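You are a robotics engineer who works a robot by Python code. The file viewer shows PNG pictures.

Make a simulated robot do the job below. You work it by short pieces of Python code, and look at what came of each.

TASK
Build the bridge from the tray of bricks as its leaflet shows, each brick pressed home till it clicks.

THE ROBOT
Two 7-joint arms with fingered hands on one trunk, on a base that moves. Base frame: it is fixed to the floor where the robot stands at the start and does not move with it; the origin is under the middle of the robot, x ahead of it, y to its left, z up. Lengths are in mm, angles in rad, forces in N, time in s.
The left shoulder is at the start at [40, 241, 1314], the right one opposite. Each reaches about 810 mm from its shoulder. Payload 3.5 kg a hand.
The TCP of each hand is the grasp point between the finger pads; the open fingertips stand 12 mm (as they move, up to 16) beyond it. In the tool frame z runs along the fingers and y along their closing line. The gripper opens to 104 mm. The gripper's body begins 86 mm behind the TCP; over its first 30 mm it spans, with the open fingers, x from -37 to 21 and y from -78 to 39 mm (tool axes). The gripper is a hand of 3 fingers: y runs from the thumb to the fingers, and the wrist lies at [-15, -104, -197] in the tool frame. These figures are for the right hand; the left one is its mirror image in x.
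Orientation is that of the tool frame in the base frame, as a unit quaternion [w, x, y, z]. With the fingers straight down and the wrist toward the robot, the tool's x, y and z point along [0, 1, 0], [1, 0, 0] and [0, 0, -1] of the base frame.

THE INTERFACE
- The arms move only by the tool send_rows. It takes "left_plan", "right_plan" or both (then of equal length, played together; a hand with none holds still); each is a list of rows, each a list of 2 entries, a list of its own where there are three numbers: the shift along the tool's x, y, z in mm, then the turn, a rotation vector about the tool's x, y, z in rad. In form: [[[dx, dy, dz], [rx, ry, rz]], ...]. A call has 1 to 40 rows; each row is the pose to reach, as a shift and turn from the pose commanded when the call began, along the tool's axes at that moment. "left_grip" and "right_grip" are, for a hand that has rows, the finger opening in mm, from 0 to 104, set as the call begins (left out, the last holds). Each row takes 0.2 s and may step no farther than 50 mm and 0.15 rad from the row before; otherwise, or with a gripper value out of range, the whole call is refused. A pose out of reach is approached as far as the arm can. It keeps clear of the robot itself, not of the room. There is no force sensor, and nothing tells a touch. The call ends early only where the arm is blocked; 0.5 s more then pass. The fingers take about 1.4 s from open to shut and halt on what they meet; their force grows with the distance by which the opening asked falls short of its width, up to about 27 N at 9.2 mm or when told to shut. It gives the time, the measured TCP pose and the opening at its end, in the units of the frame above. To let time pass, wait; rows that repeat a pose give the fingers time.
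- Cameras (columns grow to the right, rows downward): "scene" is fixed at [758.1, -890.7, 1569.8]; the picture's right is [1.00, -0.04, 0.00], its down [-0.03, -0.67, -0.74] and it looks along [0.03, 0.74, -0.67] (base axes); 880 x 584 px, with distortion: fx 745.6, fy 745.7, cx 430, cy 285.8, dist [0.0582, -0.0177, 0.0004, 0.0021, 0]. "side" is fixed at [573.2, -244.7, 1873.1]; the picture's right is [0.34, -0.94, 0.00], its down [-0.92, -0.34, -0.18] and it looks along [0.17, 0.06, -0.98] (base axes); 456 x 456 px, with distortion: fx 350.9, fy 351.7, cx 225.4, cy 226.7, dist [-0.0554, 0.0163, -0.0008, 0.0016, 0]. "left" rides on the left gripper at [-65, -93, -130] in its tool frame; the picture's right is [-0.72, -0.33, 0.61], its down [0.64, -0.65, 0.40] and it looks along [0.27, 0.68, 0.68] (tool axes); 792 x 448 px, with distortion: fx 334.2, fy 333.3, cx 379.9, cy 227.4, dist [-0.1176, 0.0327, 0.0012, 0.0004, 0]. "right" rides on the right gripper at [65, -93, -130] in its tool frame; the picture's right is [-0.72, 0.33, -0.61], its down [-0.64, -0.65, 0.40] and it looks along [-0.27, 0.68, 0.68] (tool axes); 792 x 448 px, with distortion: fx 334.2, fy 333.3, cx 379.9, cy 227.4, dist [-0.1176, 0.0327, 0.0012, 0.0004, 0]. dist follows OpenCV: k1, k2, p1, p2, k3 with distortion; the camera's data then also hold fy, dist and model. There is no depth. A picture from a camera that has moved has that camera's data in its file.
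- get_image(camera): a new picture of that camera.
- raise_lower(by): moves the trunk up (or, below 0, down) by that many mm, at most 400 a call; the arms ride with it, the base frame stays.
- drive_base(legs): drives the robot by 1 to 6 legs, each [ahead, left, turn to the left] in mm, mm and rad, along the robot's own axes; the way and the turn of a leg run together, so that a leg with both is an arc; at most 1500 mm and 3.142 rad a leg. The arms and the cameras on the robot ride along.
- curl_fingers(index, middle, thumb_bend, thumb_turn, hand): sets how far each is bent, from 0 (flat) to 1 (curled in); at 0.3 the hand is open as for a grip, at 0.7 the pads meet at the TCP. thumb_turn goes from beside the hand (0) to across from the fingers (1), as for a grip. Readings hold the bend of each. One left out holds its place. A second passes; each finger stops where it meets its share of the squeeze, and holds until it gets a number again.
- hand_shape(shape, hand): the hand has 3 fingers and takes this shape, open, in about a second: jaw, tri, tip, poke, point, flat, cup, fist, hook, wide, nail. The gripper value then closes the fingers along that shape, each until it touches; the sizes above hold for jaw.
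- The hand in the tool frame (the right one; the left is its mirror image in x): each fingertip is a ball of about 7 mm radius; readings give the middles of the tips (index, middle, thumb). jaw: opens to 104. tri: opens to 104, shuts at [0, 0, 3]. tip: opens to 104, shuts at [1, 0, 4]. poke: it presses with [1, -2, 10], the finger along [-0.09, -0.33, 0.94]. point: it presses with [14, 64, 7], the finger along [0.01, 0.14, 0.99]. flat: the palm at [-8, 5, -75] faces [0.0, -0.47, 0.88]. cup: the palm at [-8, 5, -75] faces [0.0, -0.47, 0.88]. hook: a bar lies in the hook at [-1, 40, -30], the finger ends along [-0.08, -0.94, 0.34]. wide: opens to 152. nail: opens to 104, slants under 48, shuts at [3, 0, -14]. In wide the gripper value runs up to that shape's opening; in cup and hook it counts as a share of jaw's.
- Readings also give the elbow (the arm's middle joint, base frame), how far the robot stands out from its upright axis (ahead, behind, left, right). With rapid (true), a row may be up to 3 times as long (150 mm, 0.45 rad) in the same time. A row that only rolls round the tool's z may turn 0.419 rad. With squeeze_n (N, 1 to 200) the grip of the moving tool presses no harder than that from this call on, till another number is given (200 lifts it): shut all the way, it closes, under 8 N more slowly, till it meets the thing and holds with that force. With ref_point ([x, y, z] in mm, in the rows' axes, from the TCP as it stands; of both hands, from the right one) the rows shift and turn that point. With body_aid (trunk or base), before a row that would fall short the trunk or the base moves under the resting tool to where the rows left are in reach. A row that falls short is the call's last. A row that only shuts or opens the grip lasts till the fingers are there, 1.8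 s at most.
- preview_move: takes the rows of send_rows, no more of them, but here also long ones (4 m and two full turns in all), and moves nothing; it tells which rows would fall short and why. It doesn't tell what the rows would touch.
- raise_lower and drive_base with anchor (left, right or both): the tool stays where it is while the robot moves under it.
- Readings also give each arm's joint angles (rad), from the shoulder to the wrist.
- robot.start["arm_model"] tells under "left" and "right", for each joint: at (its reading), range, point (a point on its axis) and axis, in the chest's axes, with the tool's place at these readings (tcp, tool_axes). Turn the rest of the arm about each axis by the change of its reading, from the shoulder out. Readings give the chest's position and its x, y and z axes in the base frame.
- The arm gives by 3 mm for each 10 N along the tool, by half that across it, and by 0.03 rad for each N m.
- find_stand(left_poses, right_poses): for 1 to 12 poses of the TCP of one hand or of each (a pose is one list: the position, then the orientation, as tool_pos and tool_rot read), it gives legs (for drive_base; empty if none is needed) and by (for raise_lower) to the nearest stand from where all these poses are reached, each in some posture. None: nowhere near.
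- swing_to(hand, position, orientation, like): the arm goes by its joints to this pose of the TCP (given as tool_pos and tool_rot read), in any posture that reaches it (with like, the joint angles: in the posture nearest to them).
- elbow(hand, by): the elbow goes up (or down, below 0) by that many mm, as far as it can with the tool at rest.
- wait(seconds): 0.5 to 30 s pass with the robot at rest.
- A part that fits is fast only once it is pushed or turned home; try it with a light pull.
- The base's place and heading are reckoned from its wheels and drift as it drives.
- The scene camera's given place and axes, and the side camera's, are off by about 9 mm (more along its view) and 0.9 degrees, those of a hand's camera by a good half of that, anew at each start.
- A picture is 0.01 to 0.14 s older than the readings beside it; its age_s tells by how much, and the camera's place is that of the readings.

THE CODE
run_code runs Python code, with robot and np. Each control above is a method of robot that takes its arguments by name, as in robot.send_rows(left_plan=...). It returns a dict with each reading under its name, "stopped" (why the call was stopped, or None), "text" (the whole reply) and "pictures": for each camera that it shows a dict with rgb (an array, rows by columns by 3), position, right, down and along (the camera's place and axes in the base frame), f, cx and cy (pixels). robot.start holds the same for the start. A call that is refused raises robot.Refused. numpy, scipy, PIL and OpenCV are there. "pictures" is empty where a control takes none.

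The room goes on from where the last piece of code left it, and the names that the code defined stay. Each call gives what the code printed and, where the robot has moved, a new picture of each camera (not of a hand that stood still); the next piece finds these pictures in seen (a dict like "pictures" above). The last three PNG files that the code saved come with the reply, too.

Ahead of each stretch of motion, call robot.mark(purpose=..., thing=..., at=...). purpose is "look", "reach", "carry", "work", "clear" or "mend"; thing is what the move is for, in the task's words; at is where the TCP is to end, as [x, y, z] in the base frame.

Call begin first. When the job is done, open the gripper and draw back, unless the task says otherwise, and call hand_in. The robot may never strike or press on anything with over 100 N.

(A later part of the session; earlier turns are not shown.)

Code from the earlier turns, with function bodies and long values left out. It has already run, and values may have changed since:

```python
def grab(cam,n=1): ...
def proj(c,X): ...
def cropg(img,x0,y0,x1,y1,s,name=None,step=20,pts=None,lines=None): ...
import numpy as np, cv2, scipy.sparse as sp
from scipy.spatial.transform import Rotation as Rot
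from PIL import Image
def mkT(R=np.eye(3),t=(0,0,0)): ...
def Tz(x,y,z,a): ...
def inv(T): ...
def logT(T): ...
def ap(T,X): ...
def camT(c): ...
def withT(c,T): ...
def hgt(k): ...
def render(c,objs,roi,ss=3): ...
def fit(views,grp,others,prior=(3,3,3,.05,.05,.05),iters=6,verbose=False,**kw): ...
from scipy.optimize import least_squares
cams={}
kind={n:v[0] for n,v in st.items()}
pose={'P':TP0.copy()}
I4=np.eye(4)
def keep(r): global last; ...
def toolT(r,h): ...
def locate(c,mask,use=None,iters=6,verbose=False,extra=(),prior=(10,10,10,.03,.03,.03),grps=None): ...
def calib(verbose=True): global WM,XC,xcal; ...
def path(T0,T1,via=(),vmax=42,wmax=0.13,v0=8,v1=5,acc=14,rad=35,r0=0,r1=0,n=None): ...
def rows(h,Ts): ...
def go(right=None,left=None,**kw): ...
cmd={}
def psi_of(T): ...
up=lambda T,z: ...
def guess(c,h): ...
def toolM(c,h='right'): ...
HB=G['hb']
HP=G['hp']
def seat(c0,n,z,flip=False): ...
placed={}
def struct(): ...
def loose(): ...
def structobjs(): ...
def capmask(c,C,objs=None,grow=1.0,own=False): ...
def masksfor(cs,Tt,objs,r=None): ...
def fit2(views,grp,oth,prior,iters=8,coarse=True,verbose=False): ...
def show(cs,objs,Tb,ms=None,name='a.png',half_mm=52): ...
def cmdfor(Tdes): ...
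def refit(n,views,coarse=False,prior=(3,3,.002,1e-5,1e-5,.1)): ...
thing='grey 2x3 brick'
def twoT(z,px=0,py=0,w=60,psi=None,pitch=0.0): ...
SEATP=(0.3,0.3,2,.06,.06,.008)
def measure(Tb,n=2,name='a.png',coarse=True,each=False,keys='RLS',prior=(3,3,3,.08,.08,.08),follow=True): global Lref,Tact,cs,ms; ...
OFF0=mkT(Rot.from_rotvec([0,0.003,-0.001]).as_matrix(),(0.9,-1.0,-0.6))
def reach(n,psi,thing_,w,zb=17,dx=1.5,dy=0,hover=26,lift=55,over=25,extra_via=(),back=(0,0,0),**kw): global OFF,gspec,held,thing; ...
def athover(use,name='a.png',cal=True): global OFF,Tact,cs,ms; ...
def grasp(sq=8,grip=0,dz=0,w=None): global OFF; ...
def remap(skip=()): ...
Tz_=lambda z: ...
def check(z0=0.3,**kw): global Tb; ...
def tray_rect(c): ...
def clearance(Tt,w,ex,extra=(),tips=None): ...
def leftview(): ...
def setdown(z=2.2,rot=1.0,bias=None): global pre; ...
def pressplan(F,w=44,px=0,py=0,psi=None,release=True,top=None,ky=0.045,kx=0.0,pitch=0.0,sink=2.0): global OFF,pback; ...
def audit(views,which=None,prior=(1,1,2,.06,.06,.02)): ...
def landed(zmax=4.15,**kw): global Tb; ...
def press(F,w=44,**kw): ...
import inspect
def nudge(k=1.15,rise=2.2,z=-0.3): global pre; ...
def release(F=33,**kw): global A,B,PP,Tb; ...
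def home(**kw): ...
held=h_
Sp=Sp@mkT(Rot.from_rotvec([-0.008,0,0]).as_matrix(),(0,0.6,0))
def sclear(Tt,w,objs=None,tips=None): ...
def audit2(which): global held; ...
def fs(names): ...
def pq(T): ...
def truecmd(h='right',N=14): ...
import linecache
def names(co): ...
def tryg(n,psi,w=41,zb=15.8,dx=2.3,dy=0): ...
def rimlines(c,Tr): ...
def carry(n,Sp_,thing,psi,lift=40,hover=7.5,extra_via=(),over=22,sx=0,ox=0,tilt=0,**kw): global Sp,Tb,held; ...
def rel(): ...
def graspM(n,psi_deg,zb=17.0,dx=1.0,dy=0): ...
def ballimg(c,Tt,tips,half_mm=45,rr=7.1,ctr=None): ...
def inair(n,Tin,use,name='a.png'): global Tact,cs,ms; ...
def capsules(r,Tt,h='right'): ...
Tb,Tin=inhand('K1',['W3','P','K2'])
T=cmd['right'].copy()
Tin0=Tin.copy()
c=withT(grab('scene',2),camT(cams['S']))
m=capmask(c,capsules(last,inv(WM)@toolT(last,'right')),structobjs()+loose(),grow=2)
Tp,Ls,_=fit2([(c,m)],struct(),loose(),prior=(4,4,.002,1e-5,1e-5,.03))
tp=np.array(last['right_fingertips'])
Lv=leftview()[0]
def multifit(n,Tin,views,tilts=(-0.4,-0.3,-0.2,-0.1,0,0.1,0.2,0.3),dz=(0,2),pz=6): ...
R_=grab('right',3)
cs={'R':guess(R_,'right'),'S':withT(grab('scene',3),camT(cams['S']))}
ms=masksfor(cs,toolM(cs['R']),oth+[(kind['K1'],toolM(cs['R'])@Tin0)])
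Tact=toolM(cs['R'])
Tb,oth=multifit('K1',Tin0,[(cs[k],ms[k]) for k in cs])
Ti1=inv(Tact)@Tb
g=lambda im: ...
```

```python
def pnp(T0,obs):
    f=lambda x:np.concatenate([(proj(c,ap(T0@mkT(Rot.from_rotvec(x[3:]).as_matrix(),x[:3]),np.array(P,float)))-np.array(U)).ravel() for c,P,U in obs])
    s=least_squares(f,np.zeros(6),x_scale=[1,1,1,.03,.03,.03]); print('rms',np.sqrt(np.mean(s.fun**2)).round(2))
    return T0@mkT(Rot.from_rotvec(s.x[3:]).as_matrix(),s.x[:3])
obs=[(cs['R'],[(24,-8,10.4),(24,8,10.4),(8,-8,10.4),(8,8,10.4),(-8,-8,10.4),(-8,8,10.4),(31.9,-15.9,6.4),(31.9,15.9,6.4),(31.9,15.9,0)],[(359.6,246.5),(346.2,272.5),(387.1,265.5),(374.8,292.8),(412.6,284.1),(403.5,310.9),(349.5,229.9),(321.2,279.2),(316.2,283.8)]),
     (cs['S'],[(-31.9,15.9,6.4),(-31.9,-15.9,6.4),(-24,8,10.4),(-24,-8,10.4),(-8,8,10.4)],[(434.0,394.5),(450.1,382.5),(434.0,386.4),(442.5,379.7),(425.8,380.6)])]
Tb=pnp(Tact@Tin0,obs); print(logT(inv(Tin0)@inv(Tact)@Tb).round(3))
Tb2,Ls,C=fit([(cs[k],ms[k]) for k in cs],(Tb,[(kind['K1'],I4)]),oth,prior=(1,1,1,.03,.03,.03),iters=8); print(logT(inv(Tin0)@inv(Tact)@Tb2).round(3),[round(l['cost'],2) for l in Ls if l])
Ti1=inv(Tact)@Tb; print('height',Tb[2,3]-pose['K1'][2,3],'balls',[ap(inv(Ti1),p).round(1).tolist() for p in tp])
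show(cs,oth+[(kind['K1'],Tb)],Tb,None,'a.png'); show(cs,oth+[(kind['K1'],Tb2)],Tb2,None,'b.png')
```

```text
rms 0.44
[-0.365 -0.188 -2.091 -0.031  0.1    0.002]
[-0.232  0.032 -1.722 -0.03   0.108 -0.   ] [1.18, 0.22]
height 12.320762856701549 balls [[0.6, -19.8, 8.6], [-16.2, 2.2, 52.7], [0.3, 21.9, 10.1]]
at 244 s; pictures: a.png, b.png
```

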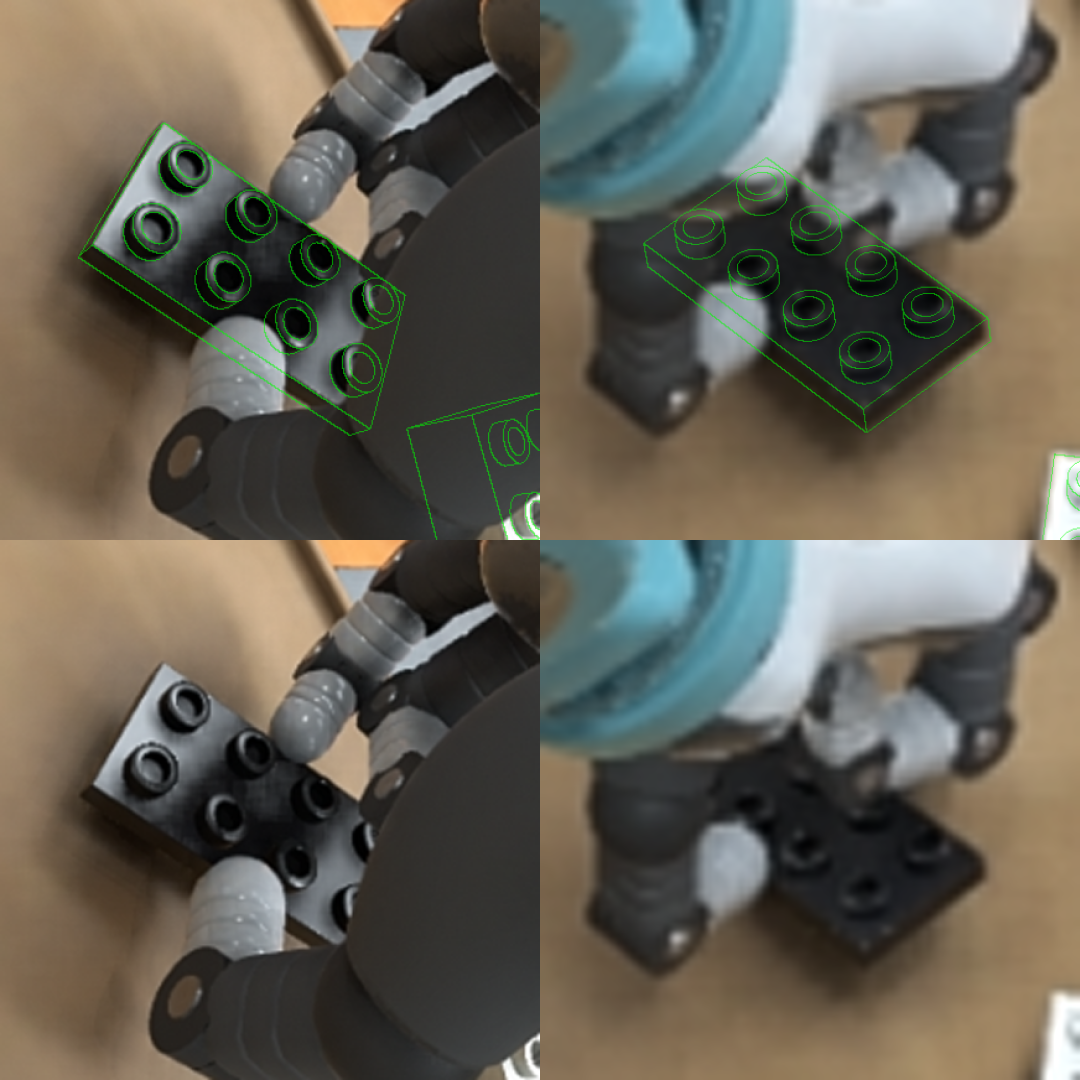

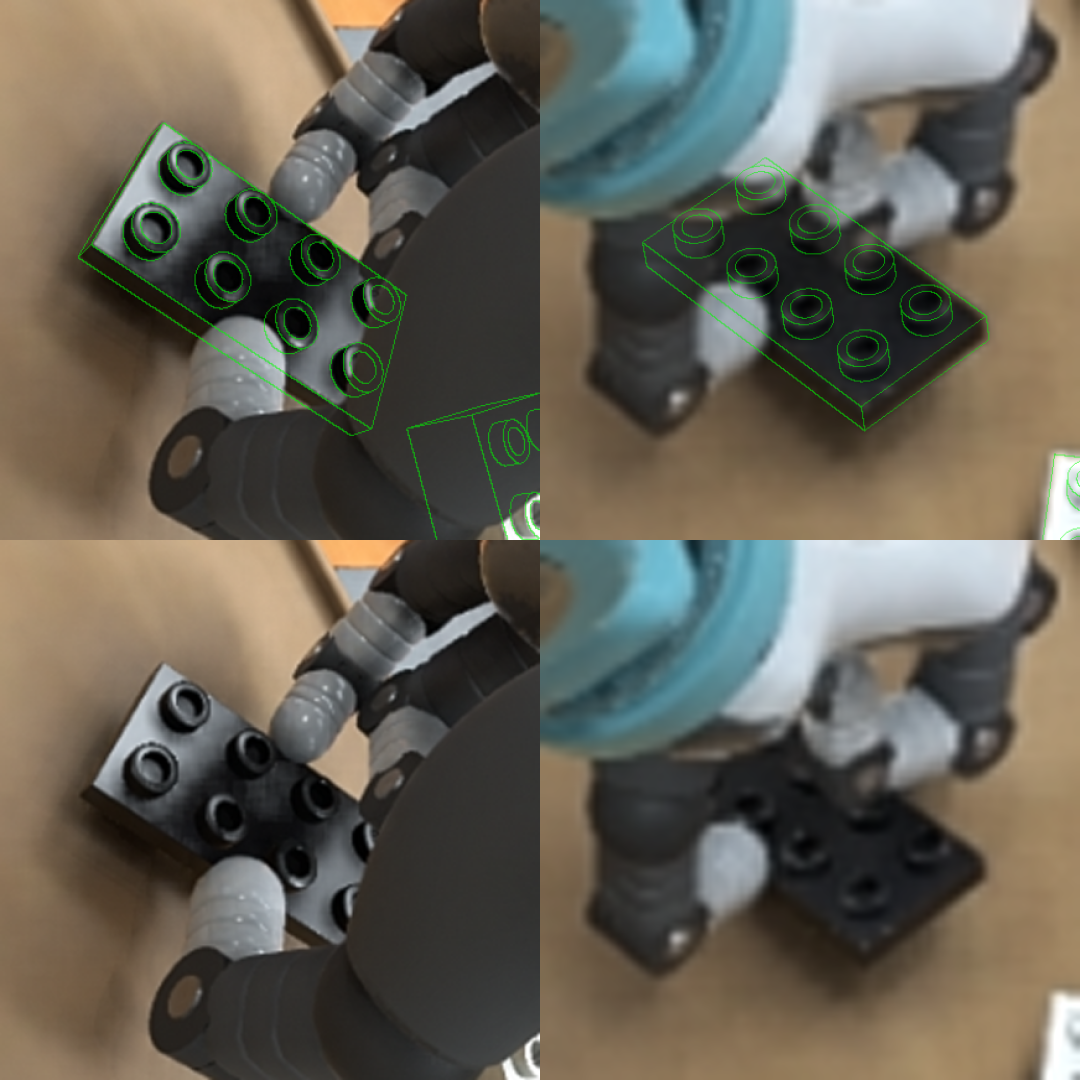

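```python
Tin=inv(Tact)@Tb2; print(Tin.round(3))
OFF=mkT(OFF0[:3,:3],(0.7,-1.6,0.0))
r=carry('K1',seat(7,4,4*HB)@Tz(0.05,-0.2,0,0),thing,8,lift=100,hover=9.5,over=24,v1=3,vmax=32,wmax=0.09,acc=9,r1=14)
if r: Tb=measure(Tb,coarse=False,each=True); rel()
```

```text
[[ 0.992 -0.007  0.123  0.828]
 [-0.005 -1.    -0.017 -0.132]
 [ 0.123  0.016 -0.992 -4.355]
 [ 0.     0.     0.     1.   ]]
psi 9.2 rows 16 every row is in reach
right t 247.2 stop None pos [644.5, 59.7, 833.4] read-cmd(tool) [1.4 0.1 1.1] [-0.002 -0.     0.003] grip 25.4 tips [[2.5, 19.7, -12.8], [-9.4, -3.0, -58.1], [1.9, -22.0, -13.6]] q [0.337, 0.176, -0.815, 1.883, -0.136, -1.445, 0.955]
plate moved [-0.06 -0.01] -0.0012 cost 0.39
actual-cmd (tool) [ 0.19 -1.3   2.15] [-0.0023 -0.0009  0.0031]
brick vs seat [-1.3  -0.14  5.35] [ 0.024  0.07  -0.004] sd [0.06 0.07 0.08] cost [1.42, 0.57, 0.33]
brick in tool [-0.53 -0.15 -2.55] up [ 0.189  0.008 -0.982] yaw -0.004
   R [-1.748 -1.881  3.427  0.003  0.091 -0.008]
   L [-2.12  -0.577  4.753  0.028  0.07  -0.004]
   S [-0.348  0.172  6.574 -0.018  0.074 -0.002]
plate axes: [-1.3  -0.14  5.35] [ 0.024  0.07  -0.004]
at 247 s; pictures: scene, right, side, a.png
```

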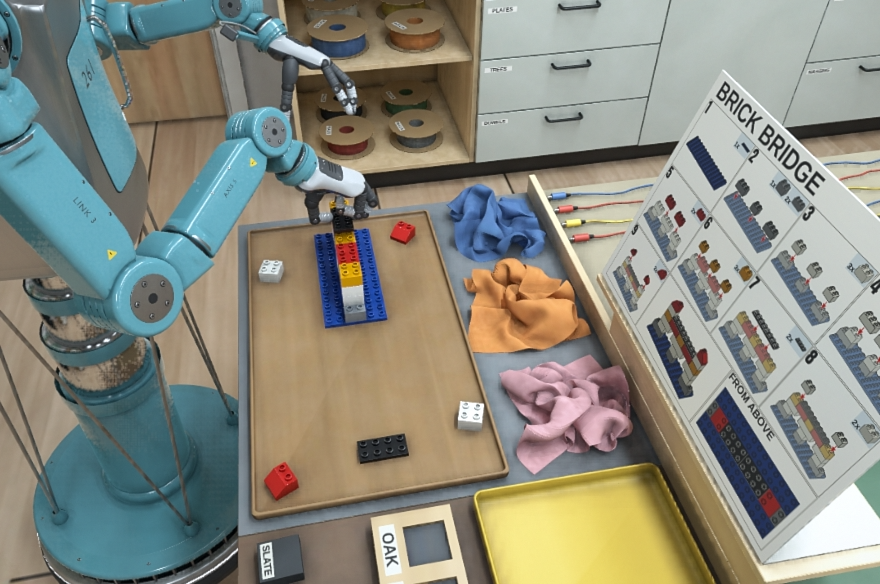

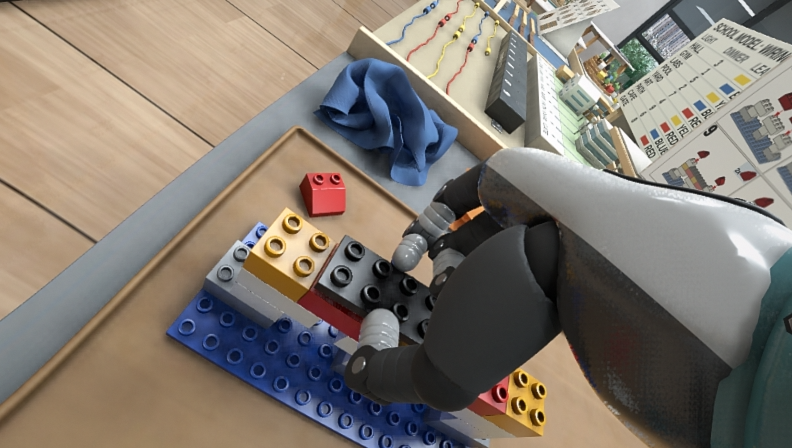

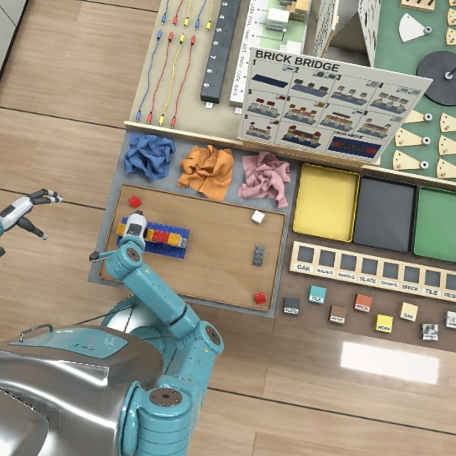

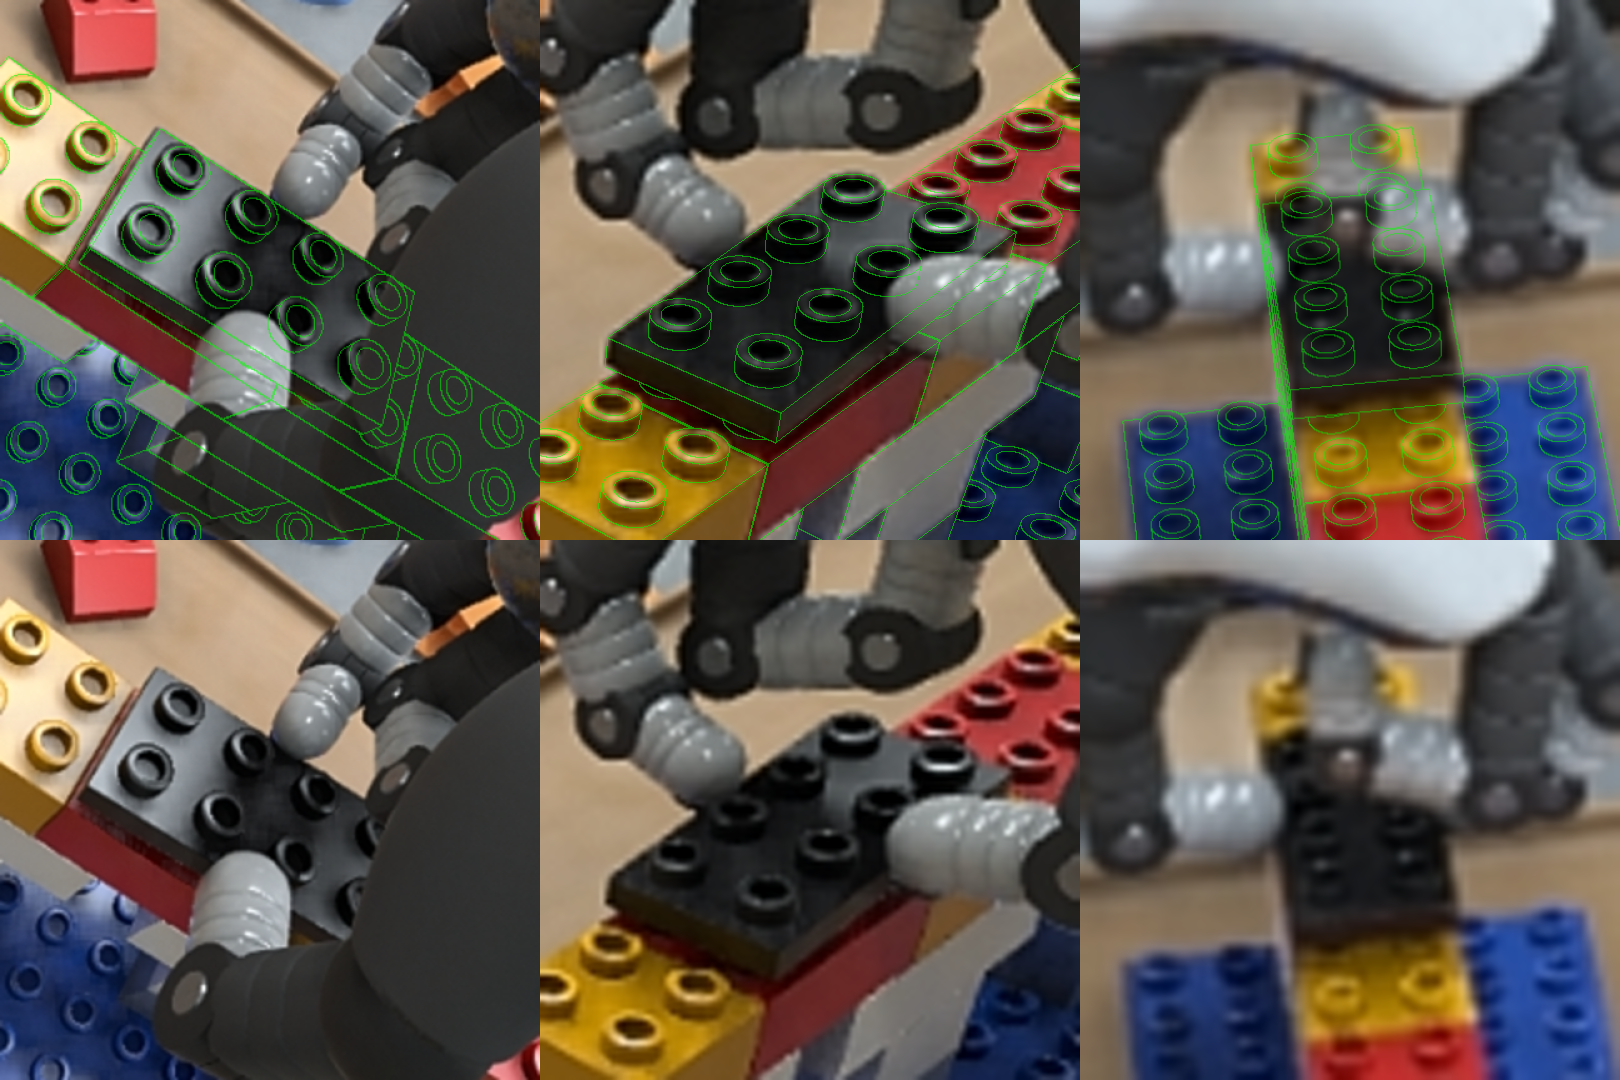

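```python
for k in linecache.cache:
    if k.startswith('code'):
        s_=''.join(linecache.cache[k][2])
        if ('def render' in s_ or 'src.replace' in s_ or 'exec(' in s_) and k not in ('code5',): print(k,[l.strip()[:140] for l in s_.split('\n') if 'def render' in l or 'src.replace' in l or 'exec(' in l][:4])
s5=''.join(linecache.cache['code5'][2]); rs=s5[s5.index('def render('):s5.index('def lin(')].replace("cs=32 if k[2]=='B' else 200","cs=32 if k[2]=='B' else (8 if k[2]=='p' else 200)")
_render0=render; exec(rs,globals())
def gam(c,p=0.6): c=dict(c); c['rgb']=(255*(c['rgb']/255.)**p+0.5).astype(np.uint8); return c
def kfit(Tb,keys='RLS',prior=(2,2,2,.05,.06,.04),each=True,name='a.png'):
    o=structobjs()+loose(); V_={k:(gam(cs[k]),ms[k]) for k in cs}
    for it in range(2): Tb,Ls,C=fit([V_[k] for k in keys],(Tb,[(kind[held],I4)]),o,prior=prior,iters=8)
    print('brick vs seat',logT(inv(pose['P']@Sp)@Tb).round(3),[round(l['cost'],2) for l in Ls if l],np.sqrt(np.diag(C)).round(3))
    if each:
        for k in keys:
            T2,Ls,_=fit([V_[k]],(Tb,[(kind[held],I4)]),o,prior=(1,1,1,.03,.03,.03)); print('  ',k,logT(inv(pose['P']@Sp)@T2).round(3),round(Ls[0]['cost'],2) if Ls[0] else None)
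    Ti=inv(Tact)@Tb; print('in tool',Ti[:3,3].round(2),Ti[:3,2].round(3),'balls',[ap(inv(Ti),p).round(1).tolist() for p in np.array(last['right_fingertips'])[[0,2]]])
    show({k:V_[k][0] for k in V_},structobjs()+[(kind[held],Tb)],Tb,None,name); return Tb
Tb=kfit(Tb@mkT(t=(1,0.3,1.2)))
```

```text
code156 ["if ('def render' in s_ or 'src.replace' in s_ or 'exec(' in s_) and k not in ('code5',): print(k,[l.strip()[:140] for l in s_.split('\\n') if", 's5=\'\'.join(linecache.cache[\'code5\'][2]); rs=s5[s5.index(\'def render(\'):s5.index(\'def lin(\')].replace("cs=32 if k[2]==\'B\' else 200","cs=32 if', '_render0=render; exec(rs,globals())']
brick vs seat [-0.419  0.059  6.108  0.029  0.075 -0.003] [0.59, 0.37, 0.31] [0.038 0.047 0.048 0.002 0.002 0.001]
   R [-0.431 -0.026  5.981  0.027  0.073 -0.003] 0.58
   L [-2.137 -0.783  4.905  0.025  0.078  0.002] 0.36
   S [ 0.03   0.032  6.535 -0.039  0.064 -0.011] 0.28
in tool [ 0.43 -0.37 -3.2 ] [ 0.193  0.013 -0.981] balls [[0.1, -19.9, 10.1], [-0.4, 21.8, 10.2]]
at 247 s; pictures: a.png
```

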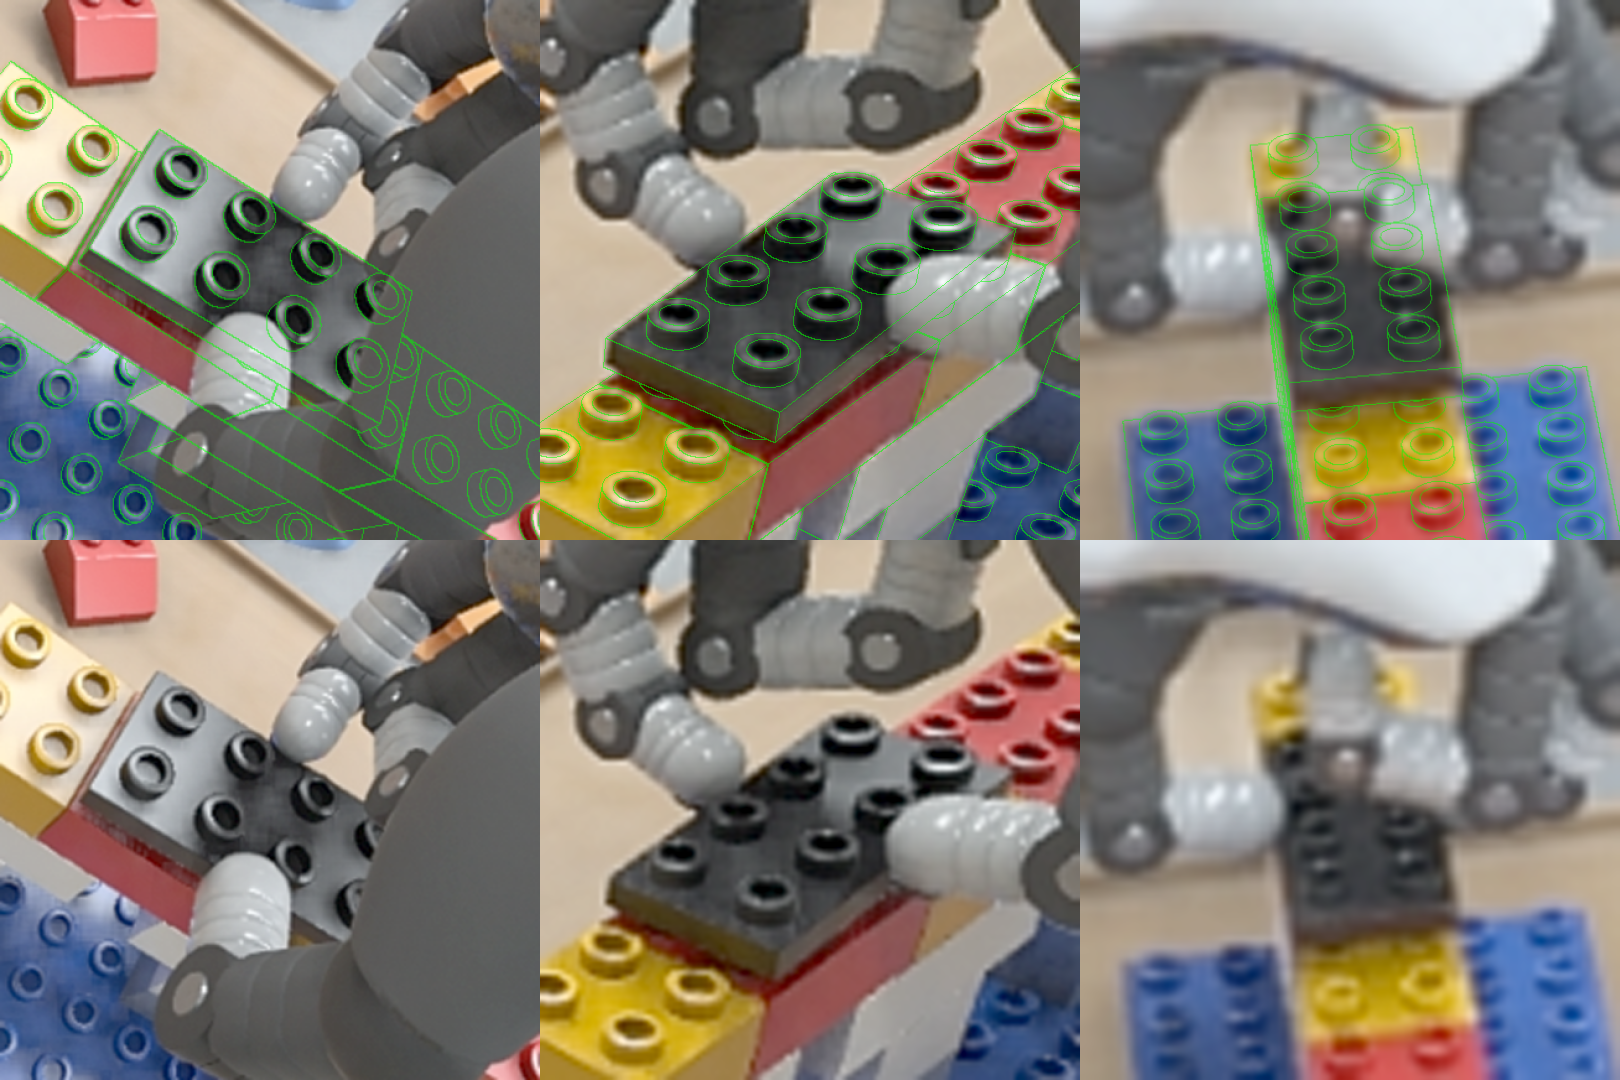

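```python
r=setdown(z=0.8,bias=(0.15,0.0,-0.7))
Tb=measure(up(pose['P']@Sp,3.5),coarse=False); Tb=kfit(Tb); d=rel()
```

```text
bias [ 0.15  0.   -0.7 ]
right t 248.2 stop None pos [643.1, 59.5, 829.6] read-cmd(tool) [ 1.1 -1.4 -1.1] [-0.006  0.005  0.003] grip 25.5 tips [[2.4, 19.0, -13.2], [-9.4, -3.0, -58.1], [1.5, -22.1, -15.6]] q [0.291, 0.211, -0.792, 1.906, -0.124, -1.337, 0.984]
plate moved [-0.07 -0.03] 0.0002 cost 0.38
actual-cmd (tool) [ 0.56 -1.24 -0.89] [-0.0067  0.0021  0.0043]
brick vs seat [0.08 0.08 3.38] [ 0.004 -0.002  0.003] sd [0.03 0.04 0.04] cost [0.52, 0.25, 0.22]
brick in tool [ 0.58 -0.49 -3.43] up [ 0.194  0.021 -0.981] yaw -0.011
brick vs seat [ 0.061 -0.008  3.377 -0.003 -0.002  0.003] [0.53, 0.37, 0.32] [0.033 0.045 0.044 0.002 0.002 0.001]
   R [ 0.076  0.034  3.38  -0.003 -0.004  0.002] 0.53
   L [-1.516 -0.859  2.297 -0.011  0.001  0.015] 0.37
   S [ 0.012  0.035  3.15  -0.04  -0.005 -0.01 ] 0.31
in tool [ 0.56 -0.4  -3.42] [ 0.194  0.014 -0.981] balls [[-0.3, -19.3, 10.2], [-1.2, 21.9, 11.8]]
plate axes: [ 0.06 -0.01  3.38] [-0.003 -0.002  0.003]
at 249 s; pictures: scene, right, side, a.png
```

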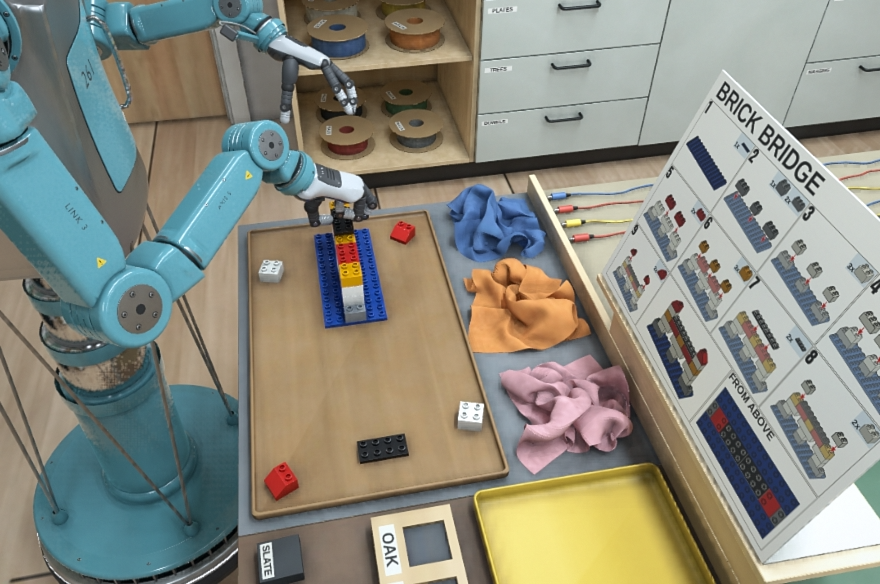

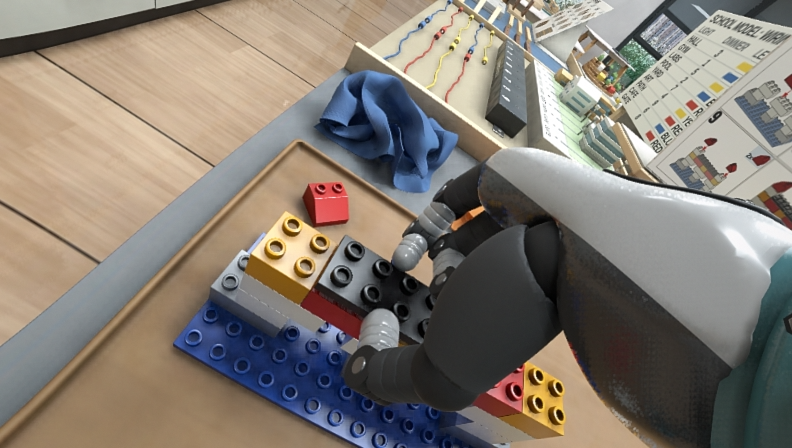

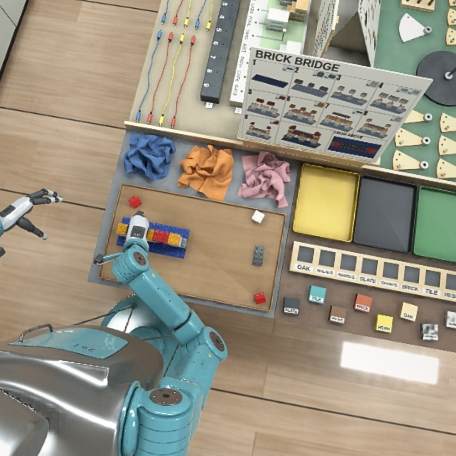

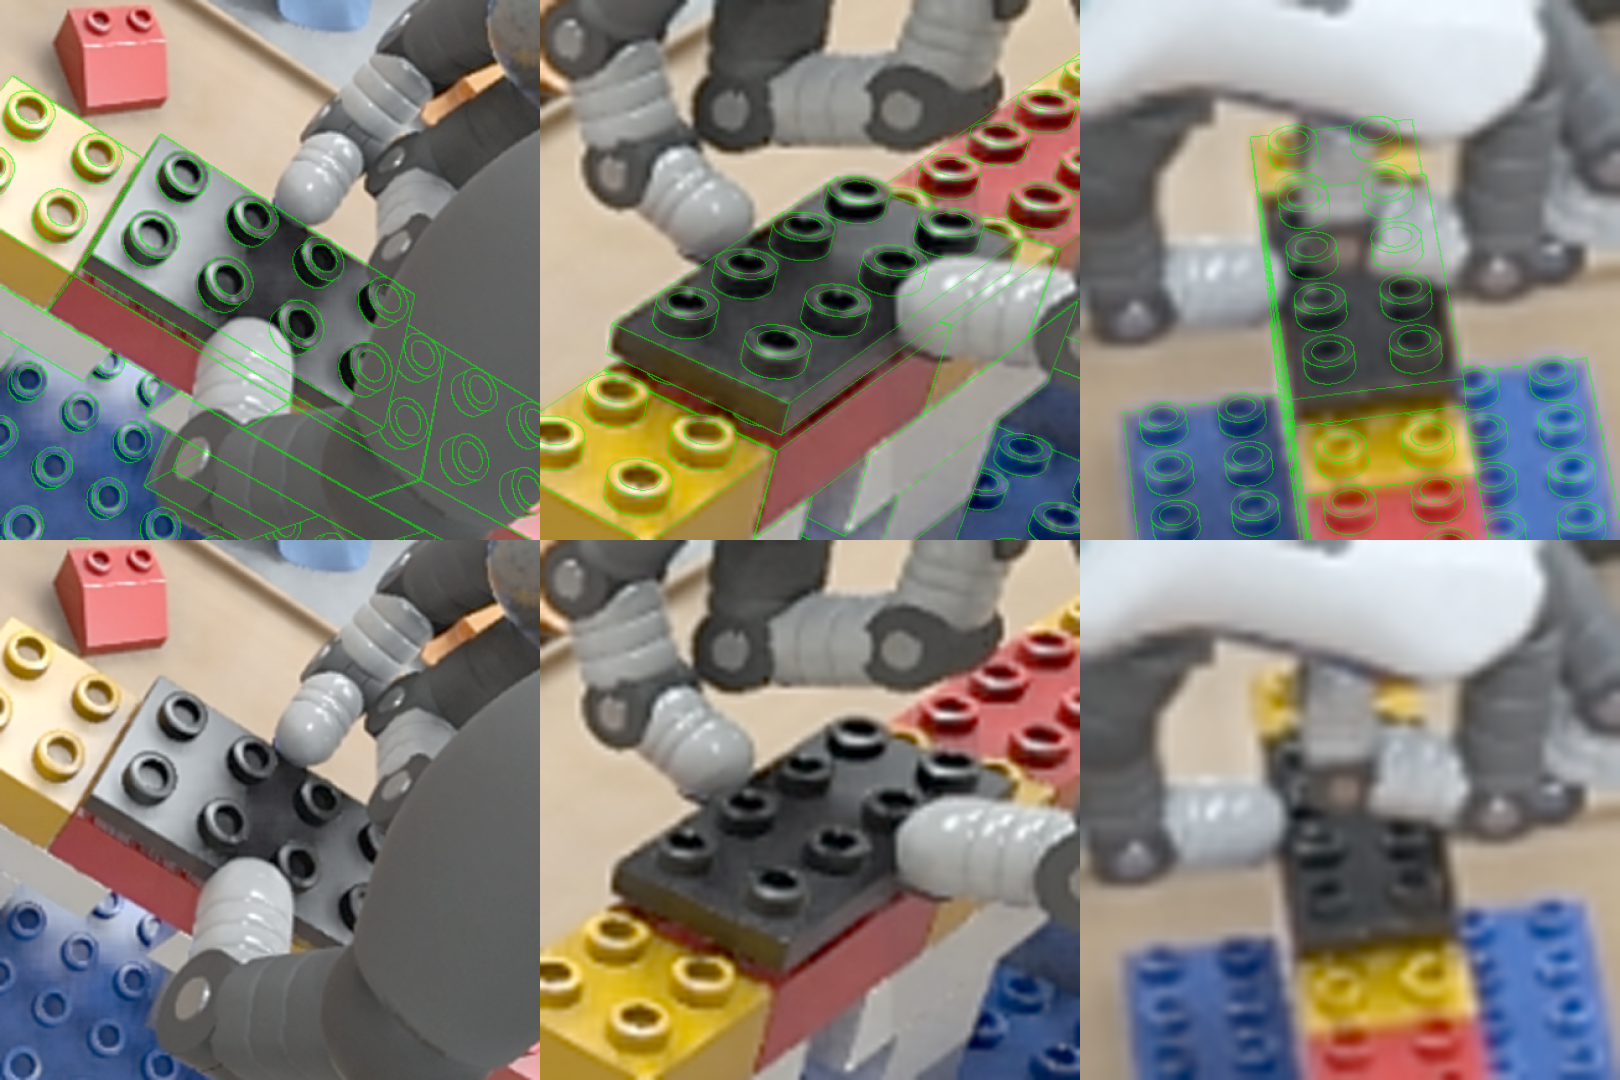

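```python
import inspect
names=[k for k,v in globals().items() if callable(v) and getattr(v,'__module__',None) in (None,'__main__',globals().get('__name__')) and hasattr(v,'__code__')]
print('placed',list(placed)); print('pose',{n:pose[n][:3,3].round(1).tolist() for n in pose}); print(HB,HP,OFF0.round(4),OFF.round(4),WM.round(4),SEATP)
print(last['text'])
c=grab('scene',1); Image.fromarray(c['rgb']).resize((1760,1168),Image.LANCZOS).save('b.png')
```

```text
placed ['G1', 'G2', 'G3', 'W2', 'W5', 'W4', 'V2', 'V4', 'V1', 'R2', 'R1', 'Y1', 'Y2', 'Y3']
pose {'P': [647.1, 23.3, 742.9], 'W1': [521.7, 29.1, 742.8], 'S1': [736.8, 123.9, 742.8], 'W3': [826.6, -273.8, 742.9], 'K2': [708.9, -316.9, 742.9], 'S2': [583.7, -365.2, 742.9]}
19.2 6.4 [[ 1.     0.001  0.003  0.9  ]
 [-0.001  1.    -0.    -1.   ]
 [-0.003 -0.     1.    -0.6  ]
 [ 0.     0.     0.     1.   ]] [[ 1.     0.001  0.003  0.7  ]
 [-0.001  1.    -0.    -1.6  ]
 [-0.003 -0.     1.     0.   ]
 [ 0.     0.     0.     1.   ]] [[ 1.     -0.0097 -0.0017  2.5924]
 [ 0.0097  1.     -0.0008 -1.7838]
 [ 0.0017  0.0008  1.      2.1143]
 [ 0.      0.      0.      1.    ]] (0.3, 0.3, 2, 0.06, 0.06, 0.008)
t: 248.2
left_tool_pos: [589.9, 291.4, 893.8]
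left_tool_rot: [0.224, 0.699, 0.669, -0.119]
left_grip_width: 103.8
left_shape: jaw
left_bend: [0.3, 0.3, 0.3, 0.97]
left_fingertips: [[-6.0, 57.9, 2.5], [11.2, 58.6, 4.0], [-0.1, -59.6, 2.2]]
left_joint angles: [0.002, 0.614, -0.082, 2.037, 0.997, -0.963, 0.159]
left_elbow: [183.4, 410.8, 997.2]
right_tool_pos: [643.1, 59.5, 829.6]
right_tool_rot: [-0.07, 0.645, 0.758, 0.072]
right_grip_width: 25.5
right_shape: nail
right_bend: [0.71, 1.0, 0.5, 1.0]
right_fingertips: [[2.4, 19.0, -13.2], [-9.4, -3.0, -58.1], [1.5, -22.1, -15.6]]
right_joint angles: [0.291, 0.211, -0.792, 1.906, -0.124, -1.337, 0.984]
right_elbow: [413.3, -252.7, 959.2]
right joints allow a turn about the tool's z of: [0.698, -4.014]
trunk travel left (down, up): [-344.0, 410.0]
robot x, y, heading: [220.8, 0.1, 0.227]
stands out: [503.0, 240.0, 484.0, 349.0]
chest position: [252.7, 4.2, 1249.1]
chest axes: [[0.9699, 0.2246, -0.0944], [-0.2256, 0.9742, 0.0], [0.0919, 0.0213, 0.9955]]
at 249 s; pictures: b.png
```

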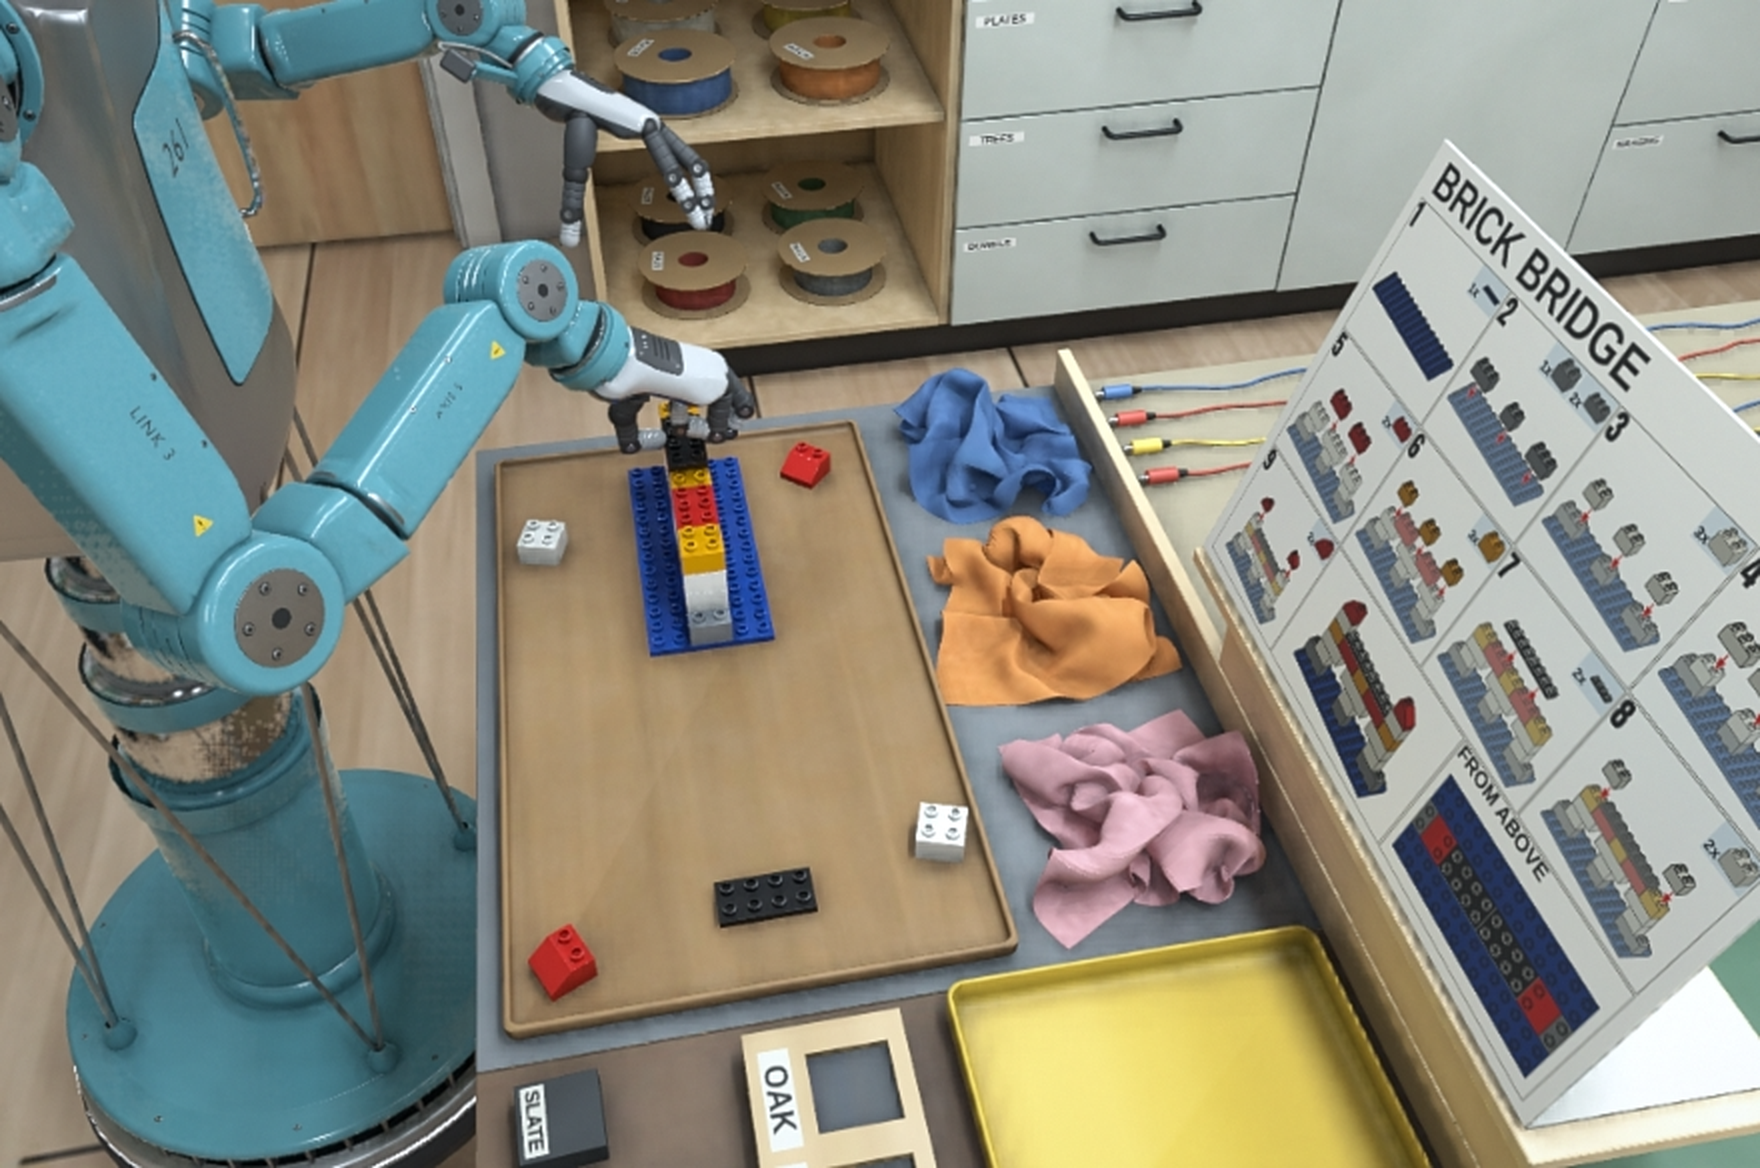

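```python
OFF=mkT(OFF0[:3,:3],(0.6,-1.3,-0.6))
hc=hgt(kind[held])+4+6.5
Th=cmdfor(twoT(hc+3.2+10,0,0,w=44,psi=8))
print(Th[:3,3], np.degrees(psi_of(Th)))
T0=cmd['right'].copy()
pl=[T0,T0,up(T0,3)]+path(up(T0,3),Th,via=[T0[:3,3]+[0,0,26]],r0=12,r1=0,v0=6,v1=6,rad=12,acc=10)
t=robot.preview_move(right_plan=rows('right',pl))['text']; print(len(pl),t.split('\n')[0])
for T in pl: print(T[:3,3].round(1), T[:3,2].round(2))
```

```text
[615.00747686  56.17016892 862.94992695] 9.428104570357595
7 every row is in reach
[644.7  58.9 828.4] [-0.02  0.19 -0.98]
[644.7  58.9 828.4] [-0.02  0.19 -0.98]
[644.7  58.9 831.4] [-0.02  0.19 -0.98]
[644.7  58.9 841.3] [-0.02  0.19 -0.98]
[637.1  58.2 856.1] [-0.01  0.12 -0.99]
[623.2  56.9 860.6] [-0.    0.03 -1.  ]
[615.   56.2 862.9] [ 0. -0. -1.]
at 249 s; pictures: scene, side
```

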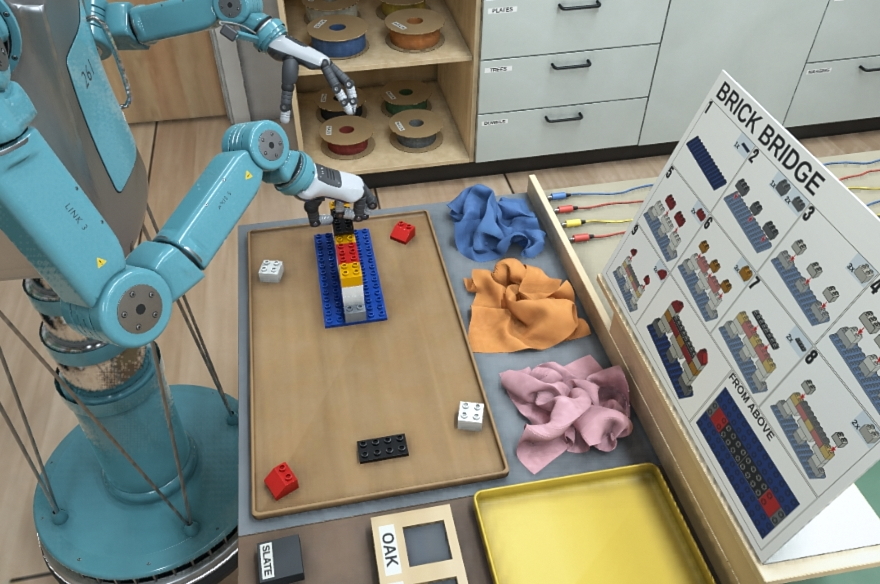

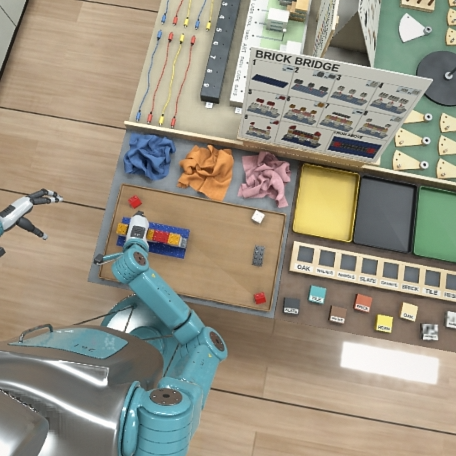

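```python
robot.mark(purpose='clear',thing=thing,at=Th[:3,3].round().tolist())
pl=[T0,up(T0,2.5)]+path(up(T0,2.5),Th,via=[T0[:3,3]+[0,0,28]],r0=12,r1=0,v0=6,v1=6,rad=12,acc=10)
r=go(pl,right_grip=44,squeeze_n=200)
Tb=measure(Tb,coarse=False); Tb=kfit(Tb)
```

```text
right t 251.4 stop None pos [613.3, 56.6, 862.8] read-cmd(tool) [ 0.7 -1.6  0.1] [-0.001  0.005  0.003] grip 42.2 tips [[0.9, 29.3, -13.3], [-8.8, -4.3, -47.7], [0.1, -30.8, -14.6]] q [0.405, 0.171, -0.965, 1.993, -0.202, -1.691, 1.0]
plate moved [ 0.05 -0.01] -0.0003 cost 0.38
actual-cmd (tool) [ 0.84 -1.89  0.29] [-0.0021  0.0038  0.0066]
brick vs seat [0.07 0.32 3.57] [ 0.005 -0.005  0.004] sd [0.04 0.04 0.05] cost [0.42, 0.39, 0.31]
brick in tool [-2.56 29.45 29.81] up [-0.004  0.007 -1.   ] yaw -0.011
brick vs seat [ 0.113  0.335  3.643  0.    -0.006  0.004] [0.44, 0.51, 0.37] [0.038 0.044 0.047 0.002 0.001 0.001]
   R [-0.246 -0.261  2.923 -0.006  0.001 -0.   ] 0.43
   L [ 0.157 -0.096  3.781  0.014 -0.004  0.012] 0.42
   S [ 0.001  0.35   3.254 -0.013 -0.01   0.   ] 0.36
in tool [-2.53 29.43 29.73] [-0.005  0.002 -1.   ] balls [[3.6, 0.2, 43.0], [3.5, 60.3, 44.2]]
at 251 s; pictures: scene, right, side, a.png
```

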